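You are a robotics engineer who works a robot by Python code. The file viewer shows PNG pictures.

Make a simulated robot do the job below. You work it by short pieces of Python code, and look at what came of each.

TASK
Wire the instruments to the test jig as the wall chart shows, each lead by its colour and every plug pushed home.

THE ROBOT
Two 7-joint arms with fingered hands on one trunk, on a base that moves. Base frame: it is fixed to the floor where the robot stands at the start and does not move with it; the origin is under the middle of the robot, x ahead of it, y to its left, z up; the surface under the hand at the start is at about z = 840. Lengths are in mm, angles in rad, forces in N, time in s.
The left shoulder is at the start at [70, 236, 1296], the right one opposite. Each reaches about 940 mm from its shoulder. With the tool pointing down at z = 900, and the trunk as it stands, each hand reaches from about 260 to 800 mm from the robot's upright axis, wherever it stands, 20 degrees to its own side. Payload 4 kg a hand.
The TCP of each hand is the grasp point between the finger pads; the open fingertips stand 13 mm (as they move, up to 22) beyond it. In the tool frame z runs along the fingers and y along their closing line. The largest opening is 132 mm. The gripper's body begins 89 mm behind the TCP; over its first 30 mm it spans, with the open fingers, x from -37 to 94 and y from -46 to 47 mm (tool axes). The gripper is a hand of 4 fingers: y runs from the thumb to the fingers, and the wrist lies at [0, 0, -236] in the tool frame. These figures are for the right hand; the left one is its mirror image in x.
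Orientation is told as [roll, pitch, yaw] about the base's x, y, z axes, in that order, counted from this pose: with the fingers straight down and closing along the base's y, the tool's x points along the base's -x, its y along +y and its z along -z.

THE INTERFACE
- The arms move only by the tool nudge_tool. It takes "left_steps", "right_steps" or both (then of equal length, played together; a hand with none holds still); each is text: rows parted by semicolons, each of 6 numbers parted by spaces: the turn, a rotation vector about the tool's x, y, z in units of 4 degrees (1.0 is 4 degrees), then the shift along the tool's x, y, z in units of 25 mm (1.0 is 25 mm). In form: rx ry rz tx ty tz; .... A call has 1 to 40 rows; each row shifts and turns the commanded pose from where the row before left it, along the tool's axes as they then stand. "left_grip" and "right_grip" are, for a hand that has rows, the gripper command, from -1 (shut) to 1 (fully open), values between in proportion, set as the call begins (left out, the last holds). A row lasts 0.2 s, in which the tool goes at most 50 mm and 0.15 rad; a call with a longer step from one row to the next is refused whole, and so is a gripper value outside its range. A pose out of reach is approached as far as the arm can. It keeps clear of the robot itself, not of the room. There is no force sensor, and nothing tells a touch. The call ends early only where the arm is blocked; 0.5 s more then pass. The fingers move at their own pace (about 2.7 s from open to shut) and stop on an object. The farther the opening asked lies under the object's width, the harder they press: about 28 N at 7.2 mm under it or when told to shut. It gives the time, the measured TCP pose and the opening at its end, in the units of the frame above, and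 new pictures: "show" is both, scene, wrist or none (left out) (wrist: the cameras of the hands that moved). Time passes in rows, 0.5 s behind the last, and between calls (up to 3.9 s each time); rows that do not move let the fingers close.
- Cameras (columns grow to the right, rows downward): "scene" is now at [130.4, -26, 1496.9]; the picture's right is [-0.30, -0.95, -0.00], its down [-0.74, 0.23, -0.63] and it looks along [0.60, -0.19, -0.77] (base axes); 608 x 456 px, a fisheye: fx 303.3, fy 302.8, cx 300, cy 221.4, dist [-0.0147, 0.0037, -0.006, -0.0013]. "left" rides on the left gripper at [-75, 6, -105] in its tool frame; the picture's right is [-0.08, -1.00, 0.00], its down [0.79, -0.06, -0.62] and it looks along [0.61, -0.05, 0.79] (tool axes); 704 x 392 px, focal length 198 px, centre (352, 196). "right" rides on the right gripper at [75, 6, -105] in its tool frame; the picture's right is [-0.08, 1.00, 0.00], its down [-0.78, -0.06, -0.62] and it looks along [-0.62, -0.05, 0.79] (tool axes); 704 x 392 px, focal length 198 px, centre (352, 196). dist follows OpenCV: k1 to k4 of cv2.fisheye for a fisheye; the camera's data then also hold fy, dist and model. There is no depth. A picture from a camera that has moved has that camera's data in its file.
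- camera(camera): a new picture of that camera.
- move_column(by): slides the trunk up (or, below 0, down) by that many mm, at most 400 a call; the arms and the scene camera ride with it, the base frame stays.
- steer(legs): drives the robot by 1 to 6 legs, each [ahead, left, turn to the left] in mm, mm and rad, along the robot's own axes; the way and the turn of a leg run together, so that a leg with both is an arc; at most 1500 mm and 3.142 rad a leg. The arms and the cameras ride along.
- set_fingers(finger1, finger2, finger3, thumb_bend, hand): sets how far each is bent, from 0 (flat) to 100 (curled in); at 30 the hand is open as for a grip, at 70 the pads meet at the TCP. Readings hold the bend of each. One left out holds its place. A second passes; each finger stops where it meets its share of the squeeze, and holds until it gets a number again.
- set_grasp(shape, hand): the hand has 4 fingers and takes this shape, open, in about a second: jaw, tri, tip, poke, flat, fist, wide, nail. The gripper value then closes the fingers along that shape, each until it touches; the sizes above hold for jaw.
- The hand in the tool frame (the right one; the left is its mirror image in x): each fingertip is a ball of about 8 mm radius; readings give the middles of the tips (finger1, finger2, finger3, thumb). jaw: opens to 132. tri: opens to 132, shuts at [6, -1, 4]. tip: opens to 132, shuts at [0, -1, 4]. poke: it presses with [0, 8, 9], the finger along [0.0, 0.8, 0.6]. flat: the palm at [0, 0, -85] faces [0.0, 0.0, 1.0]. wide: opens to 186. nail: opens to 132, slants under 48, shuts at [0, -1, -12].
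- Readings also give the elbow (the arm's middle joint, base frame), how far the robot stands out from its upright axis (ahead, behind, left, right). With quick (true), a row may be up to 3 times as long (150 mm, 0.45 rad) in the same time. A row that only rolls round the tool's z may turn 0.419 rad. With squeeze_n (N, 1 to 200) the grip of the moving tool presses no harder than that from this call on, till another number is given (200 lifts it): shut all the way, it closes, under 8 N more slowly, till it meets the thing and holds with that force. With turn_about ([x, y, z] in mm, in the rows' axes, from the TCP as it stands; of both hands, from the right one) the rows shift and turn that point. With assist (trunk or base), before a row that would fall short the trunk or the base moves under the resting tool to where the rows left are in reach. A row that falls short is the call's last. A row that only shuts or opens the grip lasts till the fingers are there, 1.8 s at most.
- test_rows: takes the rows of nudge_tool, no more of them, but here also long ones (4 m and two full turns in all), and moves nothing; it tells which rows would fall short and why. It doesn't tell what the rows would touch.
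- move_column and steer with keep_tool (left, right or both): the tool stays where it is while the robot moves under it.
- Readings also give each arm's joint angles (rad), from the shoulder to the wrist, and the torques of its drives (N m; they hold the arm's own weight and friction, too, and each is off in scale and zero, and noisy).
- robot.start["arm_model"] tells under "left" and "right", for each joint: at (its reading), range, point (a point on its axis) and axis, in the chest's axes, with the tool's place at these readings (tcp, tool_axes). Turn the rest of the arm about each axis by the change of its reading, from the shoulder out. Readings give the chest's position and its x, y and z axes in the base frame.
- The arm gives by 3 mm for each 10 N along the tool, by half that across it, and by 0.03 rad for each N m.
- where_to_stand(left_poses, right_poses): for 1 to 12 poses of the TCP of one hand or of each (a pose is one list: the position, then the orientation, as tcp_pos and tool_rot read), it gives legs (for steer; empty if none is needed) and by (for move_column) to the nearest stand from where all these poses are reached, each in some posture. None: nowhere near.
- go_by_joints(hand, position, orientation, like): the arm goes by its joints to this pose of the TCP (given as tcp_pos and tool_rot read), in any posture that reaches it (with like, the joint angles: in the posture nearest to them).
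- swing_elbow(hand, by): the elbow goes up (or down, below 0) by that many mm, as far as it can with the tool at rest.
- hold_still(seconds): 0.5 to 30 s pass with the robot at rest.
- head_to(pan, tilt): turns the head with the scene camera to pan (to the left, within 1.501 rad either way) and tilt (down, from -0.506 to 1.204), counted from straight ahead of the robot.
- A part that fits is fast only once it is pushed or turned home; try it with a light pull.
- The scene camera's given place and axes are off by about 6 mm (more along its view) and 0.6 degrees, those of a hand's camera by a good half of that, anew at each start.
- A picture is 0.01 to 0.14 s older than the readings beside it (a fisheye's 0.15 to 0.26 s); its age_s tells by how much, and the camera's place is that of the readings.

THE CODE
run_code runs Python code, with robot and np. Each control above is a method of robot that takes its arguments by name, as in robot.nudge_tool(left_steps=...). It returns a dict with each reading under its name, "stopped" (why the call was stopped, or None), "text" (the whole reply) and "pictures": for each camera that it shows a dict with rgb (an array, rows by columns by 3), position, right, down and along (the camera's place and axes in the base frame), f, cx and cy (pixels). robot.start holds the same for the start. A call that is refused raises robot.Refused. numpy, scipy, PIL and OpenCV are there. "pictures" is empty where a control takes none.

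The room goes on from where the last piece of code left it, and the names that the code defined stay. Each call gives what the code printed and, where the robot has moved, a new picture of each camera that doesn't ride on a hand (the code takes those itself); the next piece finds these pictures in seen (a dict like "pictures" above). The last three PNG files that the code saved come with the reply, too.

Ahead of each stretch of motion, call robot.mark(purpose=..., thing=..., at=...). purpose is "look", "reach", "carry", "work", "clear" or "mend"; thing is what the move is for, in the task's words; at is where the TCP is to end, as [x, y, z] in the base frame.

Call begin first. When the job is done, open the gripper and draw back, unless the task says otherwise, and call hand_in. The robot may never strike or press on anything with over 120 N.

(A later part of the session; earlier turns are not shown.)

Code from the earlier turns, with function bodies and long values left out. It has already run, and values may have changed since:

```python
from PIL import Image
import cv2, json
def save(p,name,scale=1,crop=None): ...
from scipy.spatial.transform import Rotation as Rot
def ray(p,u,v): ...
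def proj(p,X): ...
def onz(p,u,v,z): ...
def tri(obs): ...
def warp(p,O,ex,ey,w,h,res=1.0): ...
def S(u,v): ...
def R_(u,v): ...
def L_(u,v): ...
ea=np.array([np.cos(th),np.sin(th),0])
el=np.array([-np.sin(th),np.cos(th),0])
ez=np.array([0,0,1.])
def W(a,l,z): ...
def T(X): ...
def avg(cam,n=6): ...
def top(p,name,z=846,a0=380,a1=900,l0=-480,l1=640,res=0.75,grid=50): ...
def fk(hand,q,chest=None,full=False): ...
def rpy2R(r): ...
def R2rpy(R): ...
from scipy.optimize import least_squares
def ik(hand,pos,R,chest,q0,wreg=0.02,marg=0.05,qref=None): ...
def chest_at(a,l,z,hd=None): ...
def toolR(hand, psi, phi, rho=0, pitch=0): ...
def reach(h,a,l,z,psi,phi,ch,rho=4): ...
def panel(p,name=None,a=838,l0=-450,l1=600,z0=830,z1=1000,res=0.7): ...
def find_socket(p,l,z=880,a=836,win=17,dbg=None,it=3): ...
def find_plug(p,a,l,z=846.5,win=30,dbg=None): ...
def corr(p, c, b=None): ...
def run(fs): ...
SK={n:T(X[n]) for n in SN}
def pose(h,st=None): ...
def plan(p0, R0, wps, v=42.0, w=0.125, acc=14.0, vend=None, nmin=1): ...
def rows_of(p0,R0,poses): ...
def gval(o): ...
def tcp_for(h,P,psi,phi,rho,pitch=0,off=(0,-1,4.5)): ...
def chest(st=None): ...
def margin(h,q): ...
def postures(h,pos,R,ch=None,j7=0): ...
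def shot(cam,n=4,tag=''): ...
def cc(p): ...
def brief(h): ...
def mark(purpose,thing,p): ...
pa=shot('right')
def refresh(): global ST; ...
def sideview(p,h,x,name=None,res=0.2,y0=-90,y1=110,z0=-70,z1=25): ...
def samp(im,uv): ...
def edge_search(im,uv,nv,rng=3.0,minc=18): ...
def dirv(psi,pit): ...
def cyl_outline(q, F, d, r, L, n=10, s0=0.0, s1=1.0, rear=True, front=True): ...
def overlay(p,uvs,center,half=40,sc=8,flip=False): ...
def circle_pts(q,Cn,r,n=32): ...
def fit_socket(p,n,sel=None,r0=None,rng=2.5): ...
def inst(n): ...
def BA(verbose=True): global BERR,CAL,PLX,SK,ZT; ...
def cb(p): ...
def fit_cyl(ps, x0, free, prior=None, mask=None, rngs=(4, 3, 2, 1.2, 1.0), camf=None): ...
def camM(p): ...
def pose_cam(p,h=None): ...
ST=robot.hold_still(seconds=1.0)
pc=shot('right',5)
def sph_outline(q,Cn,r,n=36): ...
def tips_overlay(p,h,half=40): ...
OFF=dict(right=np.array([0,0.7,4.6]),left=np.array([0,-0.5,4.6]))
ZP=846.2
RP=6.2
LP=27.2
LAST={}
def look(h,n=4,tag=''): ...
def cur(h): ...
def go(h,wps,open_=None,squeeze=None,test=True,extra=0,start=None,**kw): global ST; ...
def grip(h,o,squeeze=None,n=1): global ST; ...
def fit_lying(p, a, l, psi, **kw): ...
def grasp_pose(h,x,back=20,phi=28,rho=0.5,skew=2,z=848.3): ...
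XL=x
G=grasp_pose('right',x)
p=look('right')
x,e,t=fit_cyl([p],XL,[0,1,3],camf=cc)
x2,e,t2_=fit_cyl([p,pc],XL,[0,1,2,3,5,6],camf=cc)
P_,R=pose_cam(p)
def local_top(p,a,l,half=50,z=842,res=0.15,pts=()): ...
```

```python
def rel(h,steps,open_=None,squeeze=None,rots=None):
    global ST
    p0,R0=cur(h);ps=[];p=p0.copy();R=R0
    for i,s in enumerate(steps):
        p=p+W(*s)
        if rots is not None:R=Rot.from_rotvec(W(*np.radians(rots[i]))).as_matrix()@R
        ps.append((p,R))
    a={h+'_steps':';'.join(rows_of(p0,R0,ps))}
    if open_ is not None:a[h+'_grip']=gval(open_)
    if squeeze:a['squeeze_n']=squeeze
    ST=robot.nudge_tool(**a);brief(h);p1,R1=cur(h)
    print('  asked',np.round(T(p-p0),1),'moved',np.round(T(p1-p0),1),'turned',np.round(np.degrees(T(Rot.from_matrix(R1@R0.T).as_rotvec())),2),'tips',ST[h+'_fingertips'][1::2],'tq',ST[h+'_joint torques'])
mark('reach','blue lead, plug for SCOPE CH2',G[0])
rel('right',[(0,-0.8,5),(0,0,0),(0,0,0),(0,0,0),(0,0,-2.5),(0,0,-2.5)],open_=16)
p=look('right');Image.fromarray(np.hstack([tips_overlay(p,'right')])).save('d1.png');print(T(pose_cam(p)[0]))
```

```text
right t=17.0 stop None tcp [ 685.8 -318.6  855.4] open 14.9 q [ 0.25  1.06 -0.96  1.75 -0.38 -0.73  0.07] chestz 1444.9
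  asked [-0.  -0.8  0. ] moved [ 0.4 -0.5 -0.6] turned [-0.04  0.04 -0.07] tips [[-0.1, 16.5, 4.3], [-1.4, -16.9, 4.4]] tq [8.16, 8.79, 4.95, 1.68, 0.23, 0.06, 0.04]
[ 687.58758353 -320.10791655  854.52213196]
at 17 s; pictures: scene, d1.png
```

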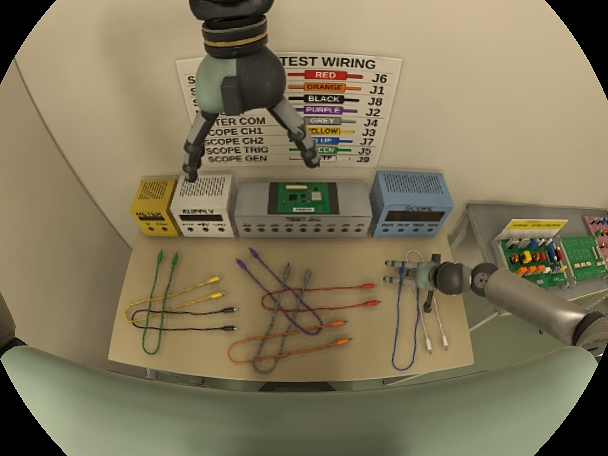

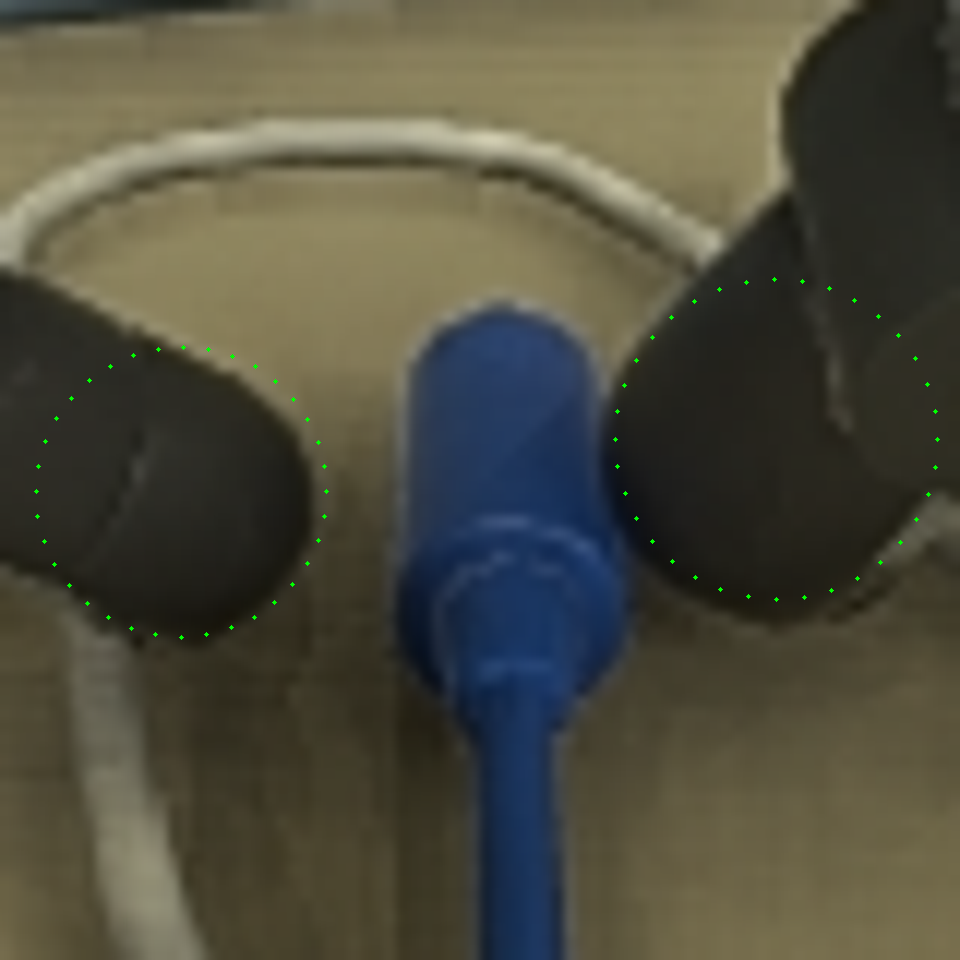

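```python
grip('right',0)
p=look('right');Image.fromarray(np.hstack([tips_overlay(p,'right')])).save('d1.png');print(T(pose_cam(p)[0]),ST['right_joint torques'])
def fit_held(p,x0,free=(0,1,2,3,4),back=20,**kw):
    h=p['cam'];P_,R=pose_cam(p);pin=P_+R@OFF[h]
    def prior(z):
        d=dirv(z[3],z[4]);v=pin-W(*z[:3]);return np.array([(v@d+back)*0.02,(z[4]-x0[4])*0.02])
    x,e,t=fit_cyl([p],x0,free,camf=cc,prior=prior,**kw)
    d=dirv(x[3],x[4]);v=pin-W(*x[:3]);up=np.cross(d,np.cross(ez,d));lf=np.cross(up,d)
    print('held',np.round(x[:5],2),'res %.2f'%e,'pinch: back %.1f left %.1f up %.1f'%(-v@d,v@lf,v@up))
    return x,t[0]
x,t=fit_held(p,XL,free=(0,1,2,3));Image.fromarray(t).save('d2.png')
```

```text
right t=18.3 stop None tcp [ 687.3 -321.2  854.6] open 9.0 q [ 0.25  1.06 -0.96  1.75 -0.38 -0.73  0.07] chestz 1443.7
  tips [[23.6, 93.1, -4.9], [-0.1, 8.2, 3.9], [-22.6, 92.9, -4.6], [-0.1, -11.8, 2.5]] [11.0, 70.0, 11.0, 67.0]
[ 687.3718424 -321.5519762  853.9855233] [7.29, 6.7, 4.31, 3.3, 0.25, 0.97, -0.06]
held [ 720.56 -328.41  840.57  -11.43    0.  ] res 0.19 pinch: back 31.8 left 1.0 up 9.4
at 18 s; pictures: scene, d1.png, d2.png
```

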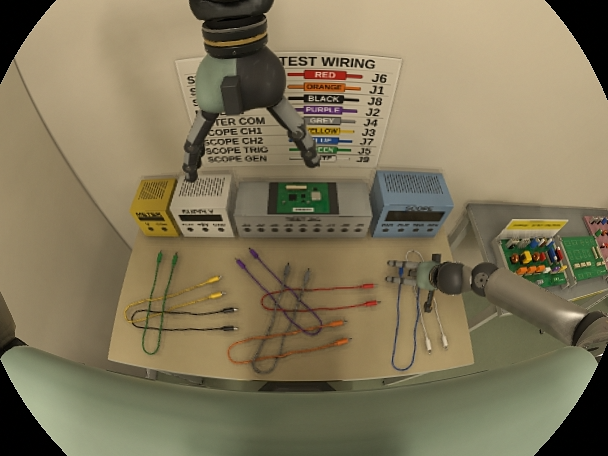

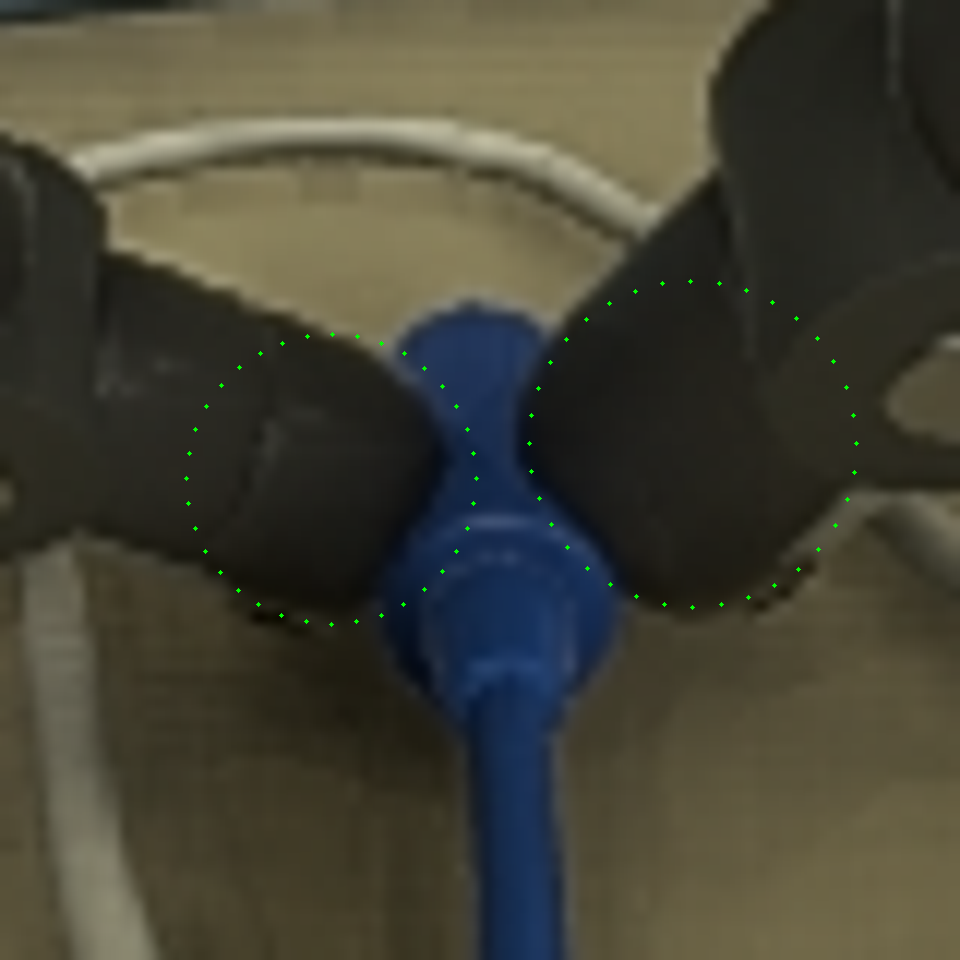

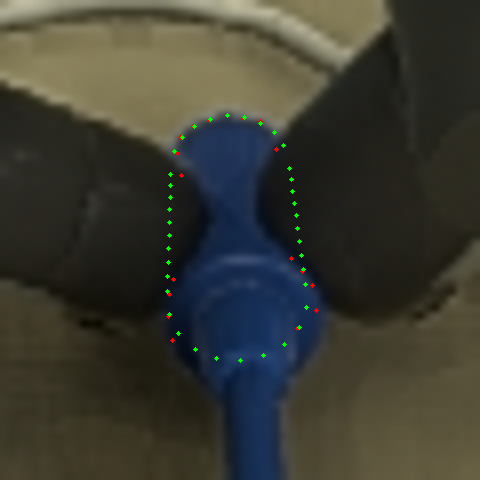

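```python
mark('carry','blue lead, plug for SCOPE CH2',cur('right')[0]+28*ez)
rel('right',[(0,0,4),(0,0,8),(0,0,8),(0,0,8)])
p=look('right');Image.fromarray(np.hstack([tips_overlay(p,'right')])).save('d1.png');print(T(pose_cam(p)[0]),ST['right_fingertips'],ST['right_bend'])
save(p,'r0.png',2)
```

```text
right t=19.6 stop None tcp [ 687.4 -320.1  880.2] open 6.3 q [ 0.26  1.1  -0.92  1.82 -0.46 -0.75  0.14] chestz 1443.6
  asked [ 0.  0. 28.] moved [ 1.8  1.5 25.7] turned [0.17 0.05 0.09] tips [[0.2, 10.4, 5.2], [0.1, -12.6, 2.9]] tq [10.02, 10.9, 6.75, 3.58, 0.64, -0.15, -0.01]
[ 689.14304477 -320.00286814  879.71456952] [[23.0, 89.9, -2.6], [0.2, 10.4, 5.2], [-22.4, 90.2, -2.9], [0.1, -12.6, 2.9]] [15.0, 69.0, 14.0, 67.0]
at 20 s; pictures: scene, d1.png, r0.png
```

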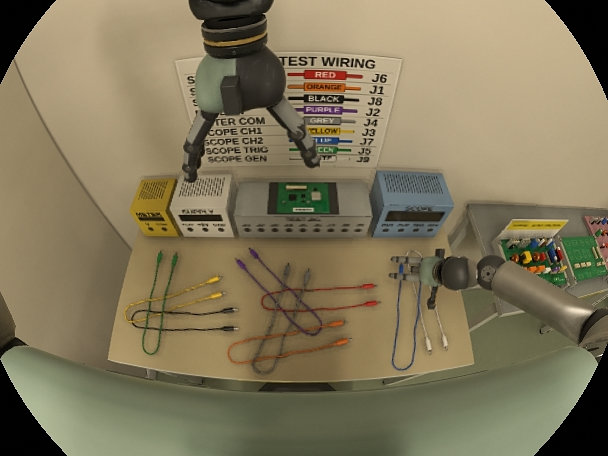

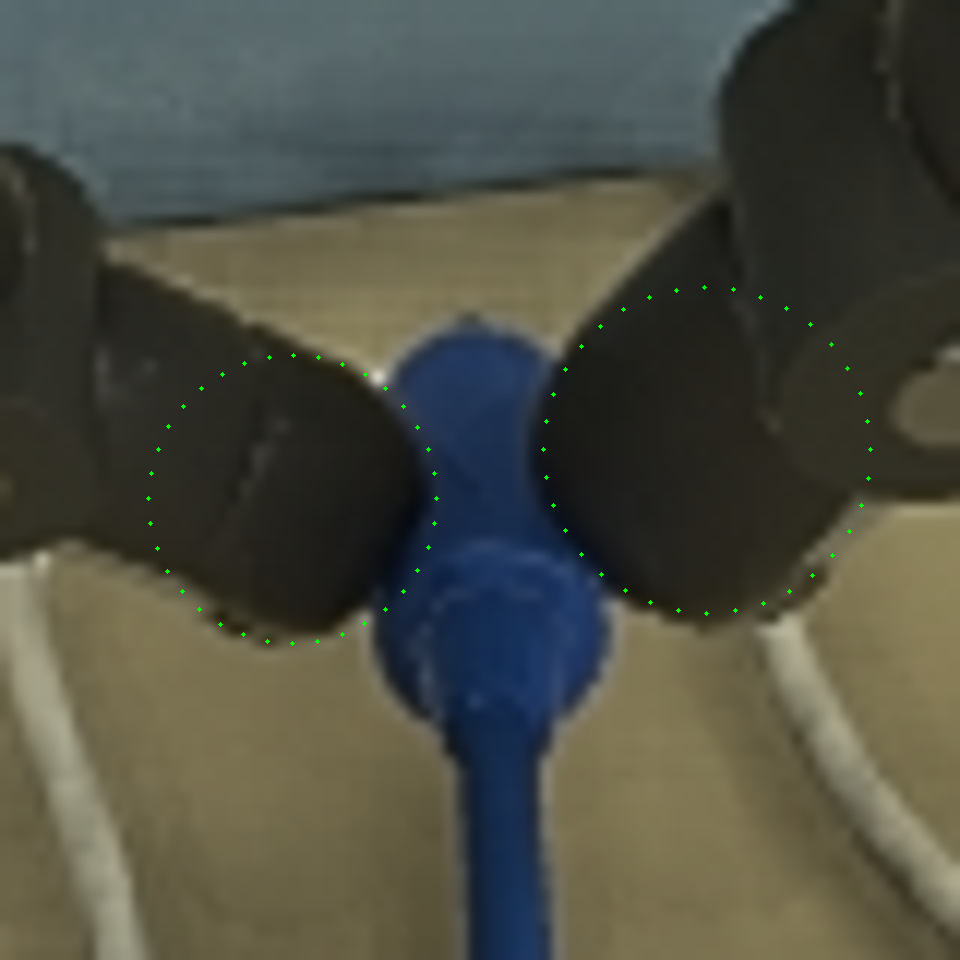

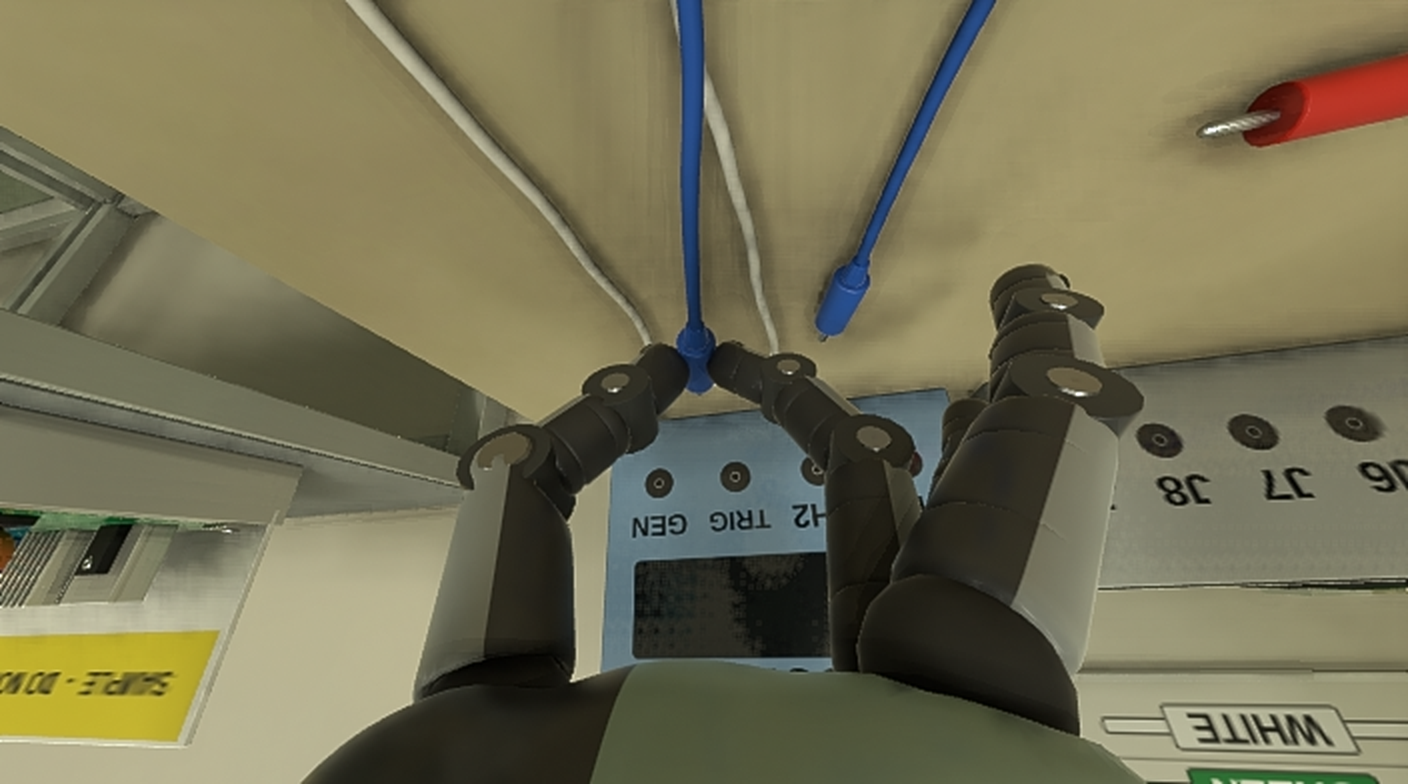

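```python
def cyl_outline(q,F,d,r,L,n=14):
    c=q['position']-F;cp=c-(c@d)*d;D=np.linalg.norm(cp);e1=cp/D;e2=np.cross(d,e1);al=np.arccos(min(r/D,0.99))
    pts=[];tan=[];kind=[]
    for sg in(1,-1):
        nrm=np.cos(al)*e1+sg*np.sin(al)*e2
        for s in np.linspace(0.05,0.95,n):
            pts.append(F-d*L*s+r*nrm);tan.append(d);kind.append((0,s))
    def arc(Cn,near,kd):
        for a in np.linspace(-1,1,21):
            b=a*al*0.9 if near else np.pi+a*(np.pi-al)*0.93
            pts.append(Cn+r*(np.cos(b)*e1+np.sin(b)*e2));tan.append(-np.sin(b)*e1+np.cos(b)*e2);kind.append((kd,a))
    arc(F,c@d<0,1);arc(F-d*L,(c+d*L)@d>0,2)
    pts=np.array(pts);uv=proj(q,pts);t=proj(q,pts+0.1*np.array(tan))-uv;t/=np.linalg.norm(t,axis=1,keepdims=True)
    return uv,np.stack([t[:,1],-t[:,0]],1),np.array(kind)
TIPSH=dict(right=np.array([0,1.0,0.4]),left=np.array([0,0,0.]))
def finger_mask(p,uv,pad=1.3):
    h=p['cam'];P_,R=pose_cam(p);q=cc(p);ft=np.array(p['st'][h+'_fingertips'])+TIPSH[h];free=np.ones(len(uv),bool)
    for c,r,dv in[(ft[1],7.6,np.array([0,17,-14])),(ft[3],9,np.array([0,-11,-18]))]:
        for s in np.linspace(0,1,6):
            Cn=P_+R@(c+s*dv);D=np.linalg.norm(Cn-q['position'])
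            free&=np.linalg.norm(uv-proj(q,Cn),axis=1)>q['f']*r/D+pad
    return free
def fit_held(p,x0,back=20,wback=0.25,wpit=0.03,rngs=(3,2,1.2,1.0,1.0),extra=None,show=True):
    h=p['cam'];P_,R=pose_cam(p);pin=P_+R@OFF[h];q=cc(p);im=p['rgb'].astype(float);x=np.array(x0,float)
    out=lambda x:cyl_outline(q,W(*x[:3]),dirv(x[3],x[4]),RP,LP)
    for rng in rngs:
        uv,nv,kd=out(x);off,w=edge_search(im,uv,nv,rng,minc=14)
        w=np.sqrt(w)*np.where((kd[:,0]==2)&(np.abs(kd[:,1])<0.42),0,1)*np.where((kd[:,0]==1)&(np.abs(kd[:,1])<0.2),0,1)*finger_mask(p,uv)
        if extra is not None:w=w*extra(kd,uv)
        tg=uv+off[:,None]*nv
        def f(y):
            d=dirv(y[3],y[4]);v=pin-W(*y[:3])
            return np.r_[((out(y)[0]-tg)*nv).sum(1)*w,(v@d+back)*wback,(y[4]-x0[4])*wpit,(y[3]-x0[3])*0.02]
        r=least_squares(f,x[:5],loss='cauchy',f_scale=0.12*rng+0.1);x[:5]=r.x
    d=dirv(x[3],x[4]);v=pin-W(*x[:3]);up=np.cross(d,np.cross(ez,d));up/=np.linalg.norm(up);lf=np.cross(up,d);res=r.fun[:-3][w>0]
    if show:print('held',np.round(x[:5],2),'res %.2f n %d'%(np.sqrt(np.mean(res**2)),len(res)),'pinch: back %.1f left %.1f up %.1f'%(-v@d,v@lf,v@up))
    tipuv=proj(q,W(*x[:3])+d*PIN)
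    t=overlay(p,[(out(x)[0],(0,255,0)),(tg[w>0],(255,0,0)),(tipuv,(255,255,0))],proj(q,W(*x[:3])-8*d),30,14,True)
    return x,t
PIN=14
P_,R=pose_cam(p);x0=[*T(P_+R@OFF['right']+20*dirv(-10,0)-6*ez),-10,0,RP,LP]
for wb in(0.001,0.25):
    x,t=fit_held(p,x0,wback=wb)
Image.fromarray(t).save('d1.png')
# pin length from the red plug
q=cc(pa);xr,e,t=fit_cyl([pa],[659.9,-175.8,ZP,-88,0,RP,LP],[0,1,3],camf=cc)
Image.fromarray(overlay(pa,[(proj(q,np.array([W(*xr[:3])+k*dirv(xr[3],0) for k in(0,10,12,14,16,-27.2,-37.2)])),(0,255,0))],proj(q,W(*xr[:3])),40,12)).save('d2.png')
```

```text
held [ 7.0942e+02 -3.2404e+02  8.7034e+02 -1.1040e+01 -2.8000e-01] res 0.10 n 25 pinch: back 18.6 left 0.9 up 5.2
held [ 7.1034e+02 -3.2422e+02  8.6995e+02 -1.1010e+01  4.1000e-01] res 0.10 n 26 pinch: back 19.5 left 1.0 up 5.9
at 20 s; pictures: d1.png, d2.png
```

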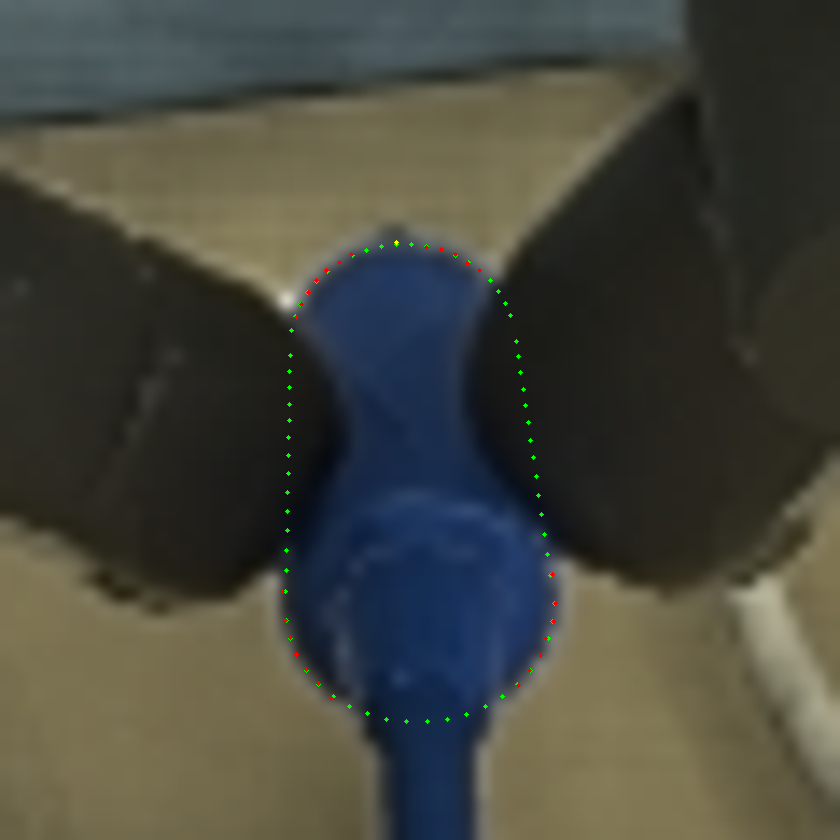

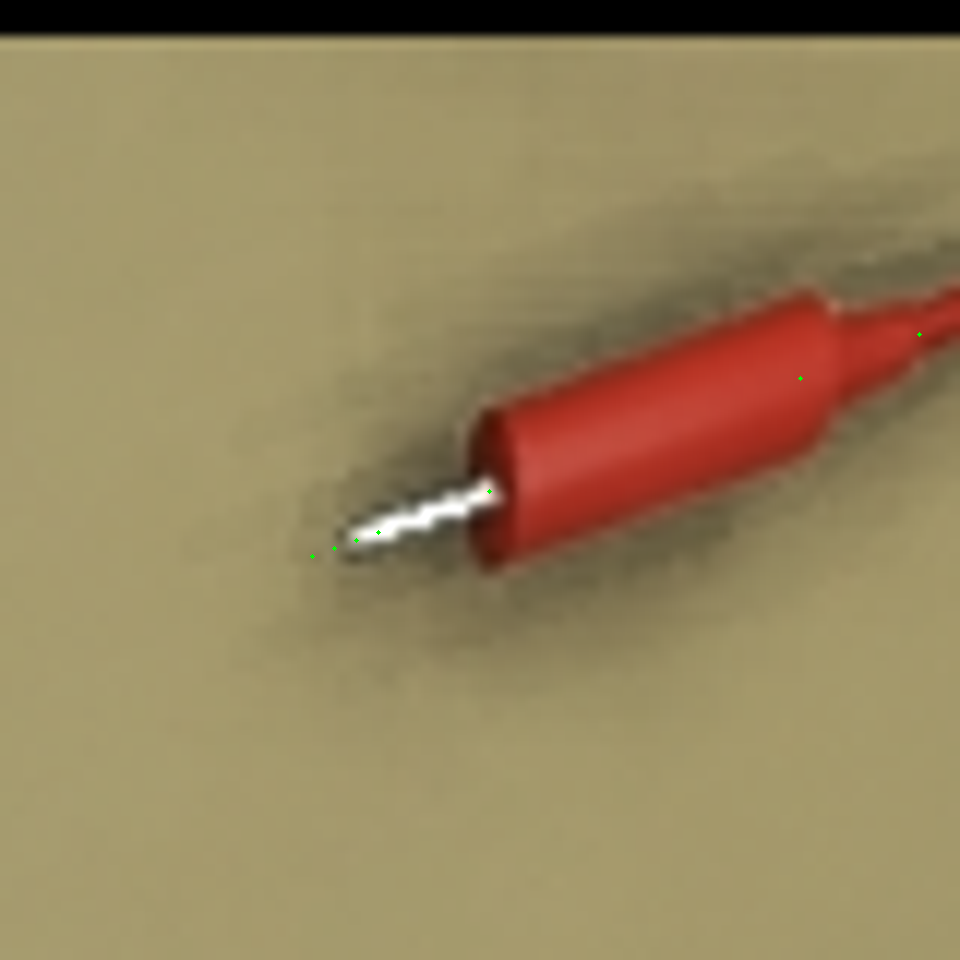

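```python
HELD={}
def set_held(p,x):
    h=p['cam'];P_,R=pose_cam(p);HELD[h]=(R.T@(W(*x[:3])-P_),R.T@dirv(x[3],x[4]))
def held_guess(p):
    h=p['cam'];P_,R=pose_cam(p);F=T(P_+R@HELD[h][0]);d=T(R@HELD[h][1])
    return [*F,np.degrees(np.arctan2(d[1],d[0])),np.degrees(np.arcsin(d[2])),RP,LP]
def plug_pose(h,F,psi=0,rho=6,pitch=0):
    # hand pose that puts the held plug's front at F (bench frame) with heading psi and roll rho
    Fh,dh=HELD[h];yh=np.array([0,1.,0]);yh=yh-(yh@dh)*dh;yh/=np.linalg.norm(yh)
    d=dirv(psi,pitch);lf=np.cross(ez,d);lf/=np.linalg.norm(lf);up=np.cross(d,lf);r=np.radians(rho)
    y=np.cos(r)*lf*(1 if h=='right' else -1)+np.sin(r)*up
    R=np.stack([d,y,np.cross(d,y)],1)@np.stack([dh,yh,np.cross(dh,yh)],1).T
    return W(*F)-R@Fh,R
set_held(p,x)
n='CH2';s=SK[n]
Gp=plug_pose('right',(s[0]-24,s[1],s[2]));Gm=plug_pose('right',(s[0]-55,s[1]-4,s[2]+2),rho=5)
mark('carry','blue lead, plug for SCOPE CH2',Gp[0])
go('right',[Gm,Gp],v=25,acc=8)
p=look('right');x,t=fit_held(p,held_guess(p),back=19.3);print(ST['right_fingertips'],ST['right_bend'])
Image.fromarray(t).save('d1.png');save(p,'r0.png',2)
```

```text
right t=21.4 stop None tcp [ 775.2 -277.4  895.2] open 6.2 q [ 0.46  0.94 -0.88  1.59 -0.66 -0.54 -0.01] chestz 1443.6
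  rows 7 err [-1.4 -0.6 -0.3] [-0.002  -0.0016  0.0011] tips [[0.2, 10.4, 5.2], [0.1, -12.6, 2.9]]
held [ 7.9881e+02 -2.7796e+02  8.8465e+02  2.9000e-01  2.4300e+00] res 0.20 n 27 pinch: back 19.0 left 0.3 up 6.0
[[23.0, 89.9, -2.6], [0.2, 10.4, 5.2], [-22.4, 90.2, -2.9], [0.1, -12.6, 2.9]] [15.0, 69.0, 14.0, 67.0]
at 21 s; pictures: scene, d1.png, r0.png
```

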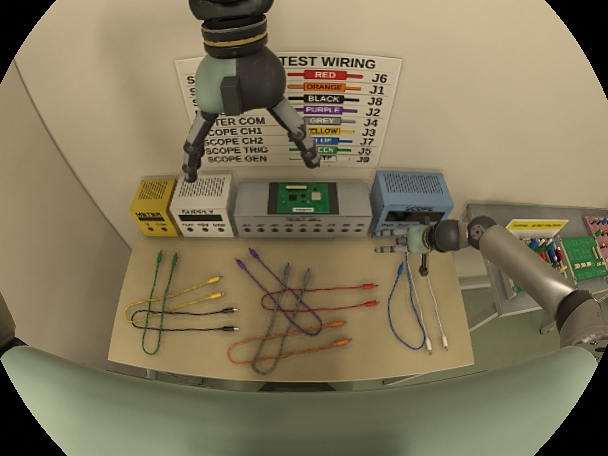

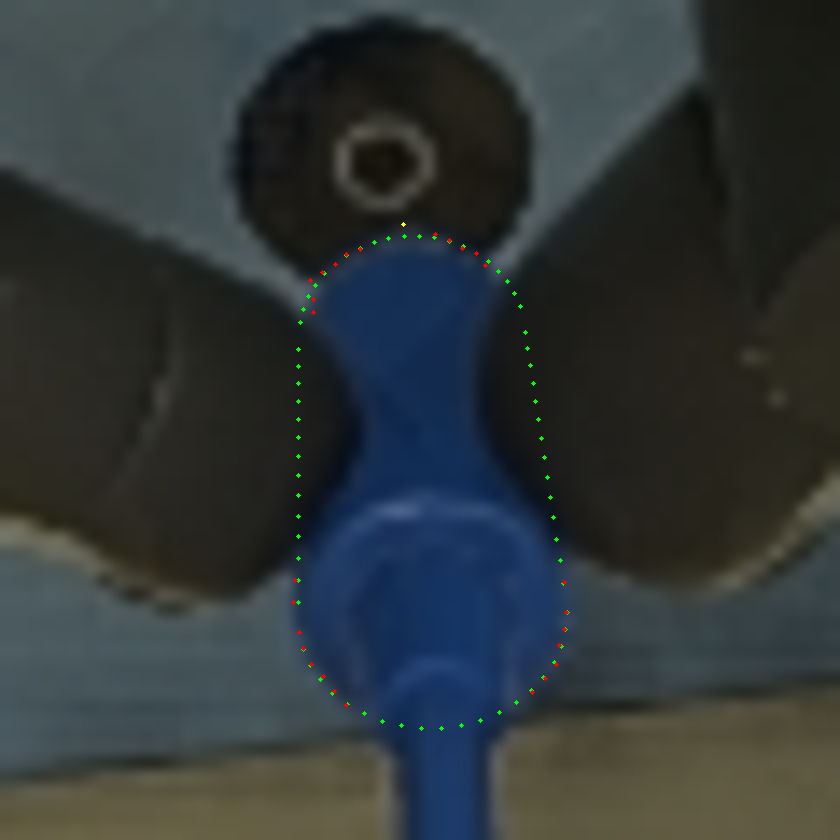

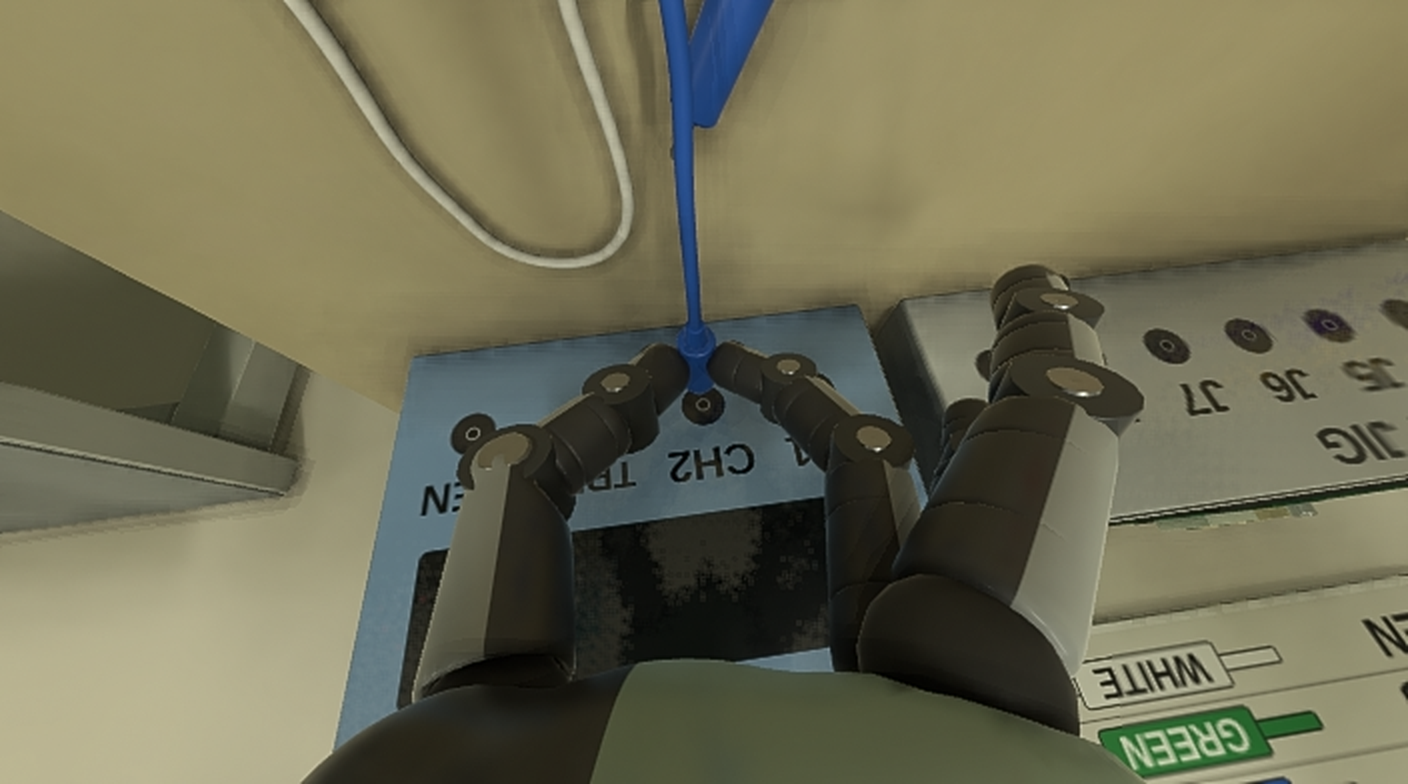

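```python
def socket_here(p,n,x=None):
    q=cc(p);uv,nv=circle_pts(q,W(*SK[n]),9.55);sel=finger_mask(p,uv,2.0).astype(float)
    if x is not None:
        c=proj(q,W(*x[:3]));sel*=np.linalg.norm(uv-c,axis=1)>q['f']*RP/np.linalg.norm(W(*x[:3])-q['position'])+2.5
    c,y,ok,tg=fit_socket(p,n,sel,r0=9.55,rng=3)
    print('socket',n,'offset from map',np.round(y[:2]-SK[n][1:],2),'ok %.2f'%ok,'n',len(tg))
    return np.array([SK[n][0],y[0],y[1]]),c,tg
sv,c,tg=socket_here(p,'CH2',x)
for wp_ in(0.03,0.3):
    x,t=fit_held(p,held_guess(p),back=19.3,wpit=wp_)
    print('tip - socket',np.round(T(W(*x[:3])+PIN*dirv(x[3],x[4]))-sv,2))
for m in('J7','J6','J5'):print(m,np.round(fit_socket(p,m,r0=9.55)[1][:2]-SK[m][1:],2))
Image.fromarray(overlay(p,[(tg,(255,0,0)),(c,(0,255,0))],c,20,14,True)).save('d1.png')
```

```text
socket CH2 offset from map [0.77 0.35] ok 1.00 n 22
held [ 7.9881e+02 -2.7796e+02  8.8465e+02  2.9000e-01  2.4300e+00] res 0.20 n 27 pinch: back 19.0 left 0.3 up 6.0
tip - socket [-11.66  -1.1    0.73]
held [ 7.9699e+02 -2.7800e+02  8.8535e+02  4.3000e-01  4.5000e-01] res 0.29 n 26 pinch: back 17.4 left 0.4 up 4.6
tip - socket [-13.47  -1.1    0.94]
J7 [0.06 0.61]
J6 [-0.17  0.66]
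J5 [-0.21  0.71]
at 21 s; pictures: d1.png
```

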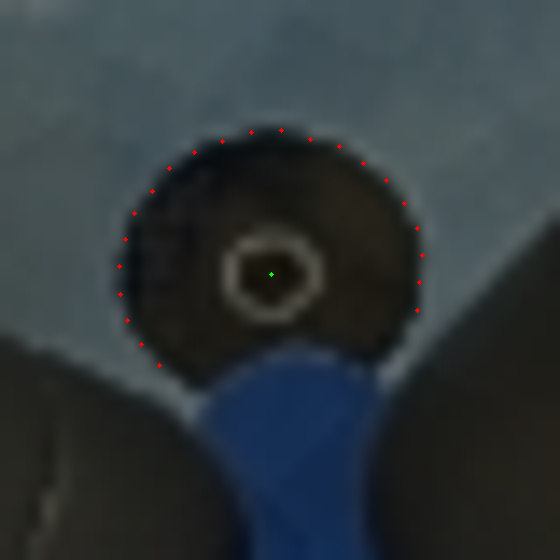

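```python
mark('work','blue lead, plug into SCOPE CH2',cur('right')[0]+26*ea)
rel('right',[(3,1.1,-0.6),(4,0,0),(4,0,0),(4,0,0),(4,0,0)])
p=look('right');x,t=fit_held(p,held_guess(p),back=19.3);sv,c,tg=socket_here(p,'CH2',x)
print('front - socket',np.round(x[:3]-sv,2))
Image.fromarray(t).save('d1.png')
```

```text
right t=22.8 stop None tcp [ 796.5 -276.3  894.7] open 4.3 q [ 0.5   0.89 -0.88  1.52 -0.68 -0.52 -0.03] chestz 1443.6
  asked [19.   1.1 -0.6] moved [18.5  3.   0.4] turned [ 0.02 -0.01 -0.03] tips [[0.2, 5.3, 4.5], [-0.1, -10.1, 2.3]] tq [13.61, 8.58, 7.33, 3.42, 0.96, -0.02, -0.05]
held [ 816.86 -275.78  885.09    0.9    17.4 ] res 0.20 n 17 pinch: back 16.3 left 1.3 up 10.5
socket CH2 offset from map [ 1.71 -0.07] ok 1.00 n 9
front - socket [-7.59  0.07  1.  ]
at 23 s; pictures: scene, d1.png
```

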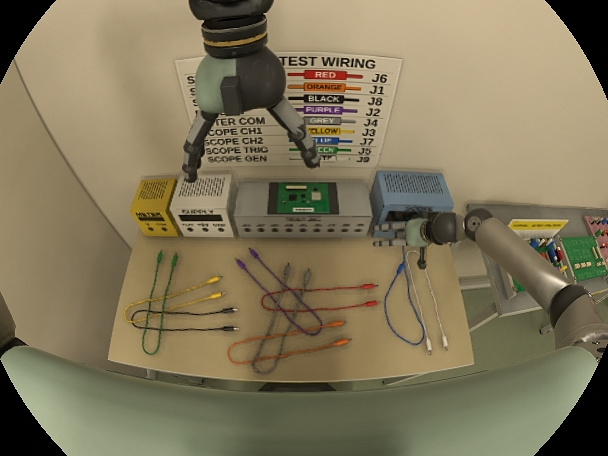

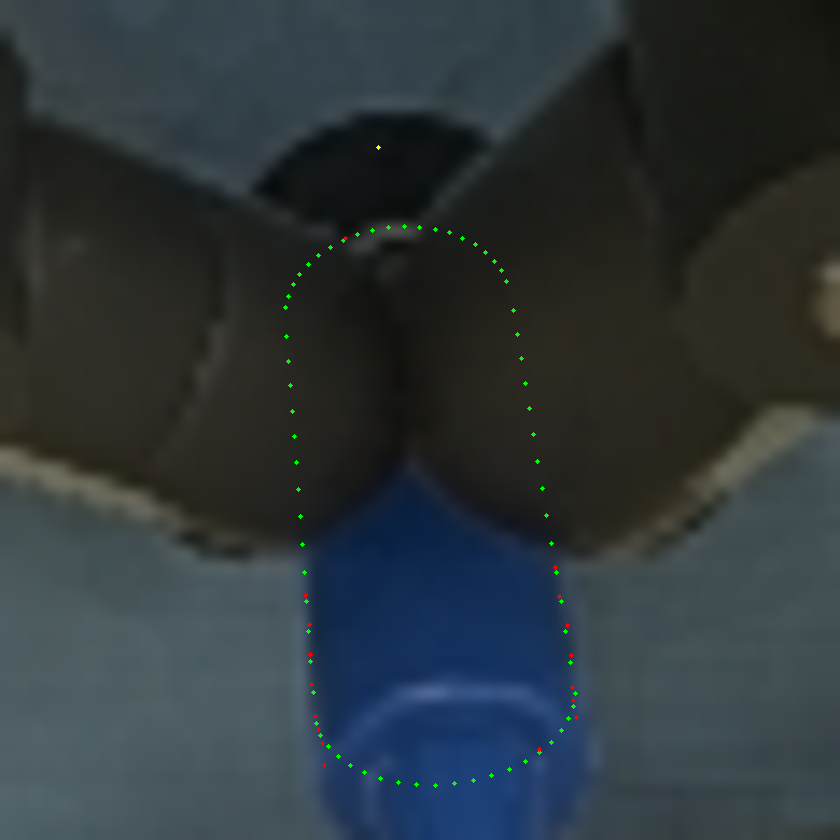

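```python
p=look('right');save(p,'r0.png',2)
q=cc(p)
Image.fromarray(overlay(p,[],proj(q,W(805,-276,878)),50,10,True)).save('d1.png')
ps=shot('scene',6);Image.fromarray(overlay(ps,[],proj(cc(ps),W(800,-276,878)),40,12)).save('d2.png')
```

```text
at 23 s; pictures: r0.png, d1.png, d2.png
```

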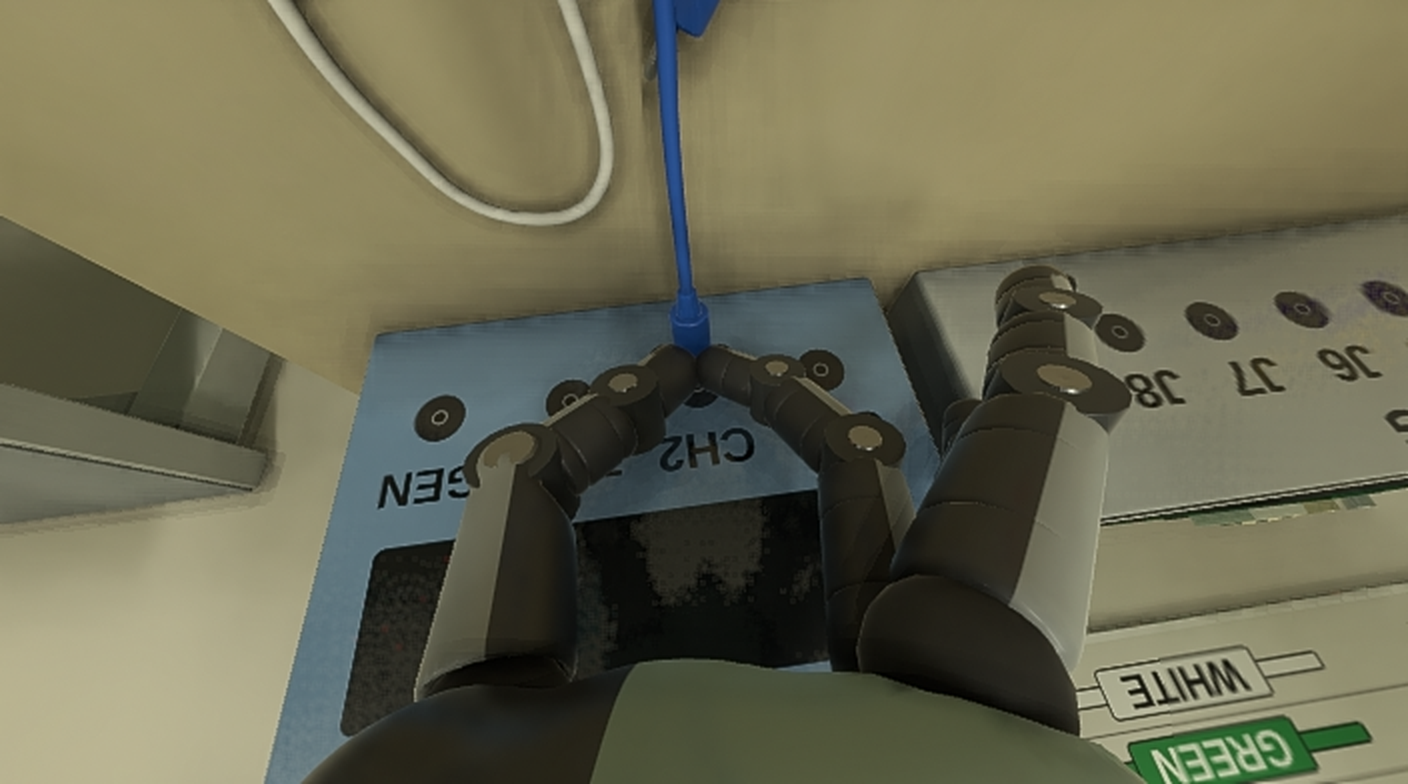

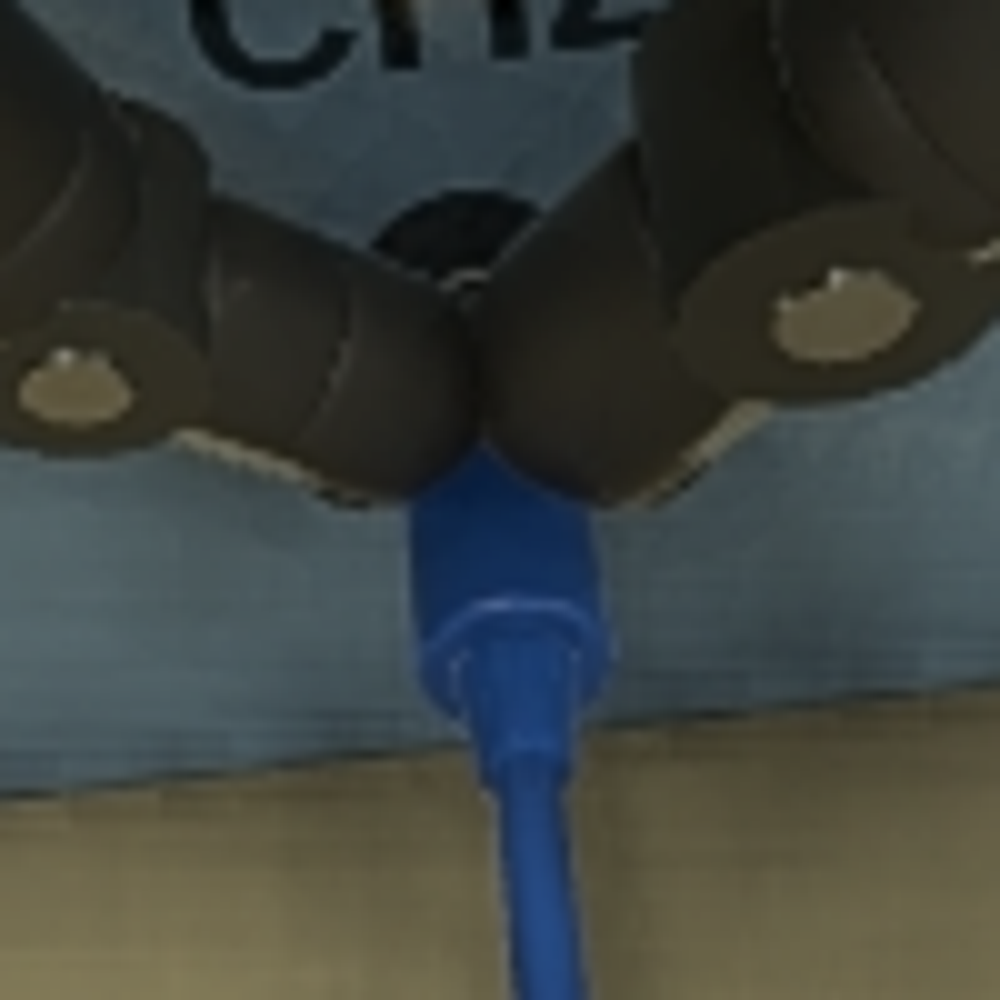

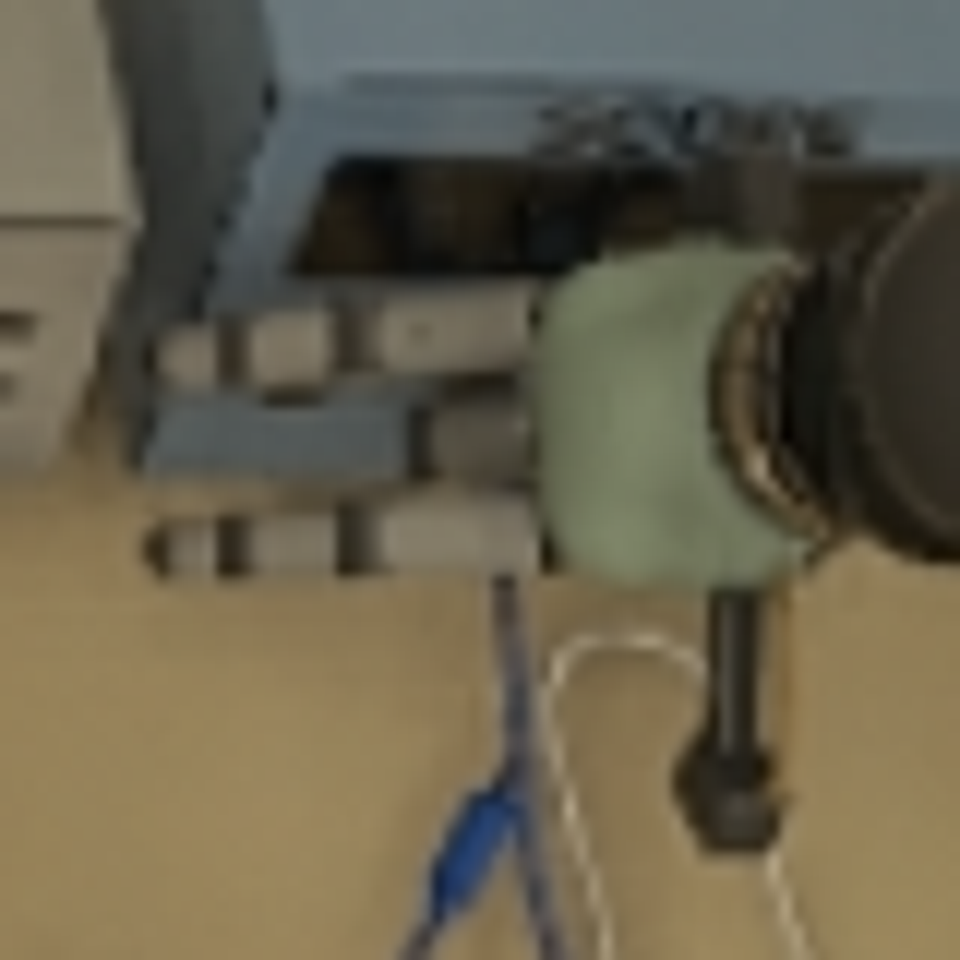

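```python
def fit_free(p,x0,prior,rngs=(4,3,2,1.2,1.0),extra=None,half=40):
    q=cc(p);im=p['rgb'].astype(float);x=np.array(x0,float)
    out=lambda x:cyl_outline(q,W(*x[:3]),dirv(x[3],x[4]),RP,LP)
    for rng in rngs:
        uv,nv,kd=out(x);off,w=edge_search(im,uv,nv,rng,minc=12)
        w=np.sqrt(w)*np.where((kd[:,0]==2)&(np.abs(kd[:,1])<0.45),0,1)*np.where((kd[:,0]==1)&(np.abs(kd[:,1])<0.2),0,1)
        if p['cam']!='scene':w=w*finger_mask(p,uv)
        if extra is not None:w=w*extra(kd,uv)
        tg=uv+off[:,None]*nv
        r=least_squares(lambda y:np.r_[((out(y)[0]-tg)*nv).sum(1)*w,prior(y)],x[:5],loss='cauchy',f_scale=0.12*rng+0.1);x[:5]=r.x
    res=r.fun[:len(w)][w>0];d=dirv(x[3],x[4])
    print('plug',np.round(x[:5],2),'tip',np.round(T(W(*x[:3])+PIN*d),1),'res %.2f n %d'%(np.sqrt(np.mean(res**2)),len(res)))
    return x,overlay(p,[(out(x)[0],(0,255,0)),(tg[w>0],(255,0,0)),(proj(q,W(*x[:3])+d*PIN),(255,255,0))],proj(q,W(*x[:3])-12*d),half,int(480/half),True)
for m in('GEN','J8','J7','J6'):print(m,np.round(fit_socket(p,m,r0=9.55)[1][:2]-SK[m][1:],2))
sv=SK['CH2']+[0,1.7,0]
def in_socket(sv,w=1.0):
    def pr(y):
        d=dirv(y[3],y[4]);v=W(*sv)-W(*y[:3]);e=T(v-(v@d)*d);return e*w
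    return pr
tl=[]
for pit in(15,25):
    F=T(W(*sv)-11*dirv(0,pit));x,t=fit_free(p,[*F,0,pit,RP,LP],in_socket(sv,0.3));tl.append(t)
Image.fromarray(np.hstack(tl)).save('d1.png')
P_,R=pose_cam(p);print([np.round(T(P_+R@(np.array(f)+TIPSH['right'])),1) for f in ST['right_fingertips']])
```

```text
GEN [ 1.03 -0.17]
J8 [ 2.91 -0.02]
J7 [ 3.2  -0.12]
J6 [ 3.41 -0.11]
plug [ 812.72 -275.76  881.71    1.22   11.68] tip [ 826.4 -275.5  884.5] res 0.09 n 26
plug [ 812.71 -275.76  881.71    1.21   11.67] tip [ 826.4 -275.5  884.5] res 0.09 n 26
[array([ 769.2, -184.4,  895.8]), array([ 797.8, -269.2,  890.5]), array([ 810.2, -184.8,  917.1]), array([ 797.8, -284.7,  890.9])]
at 23 s; pictures: d1.png
```

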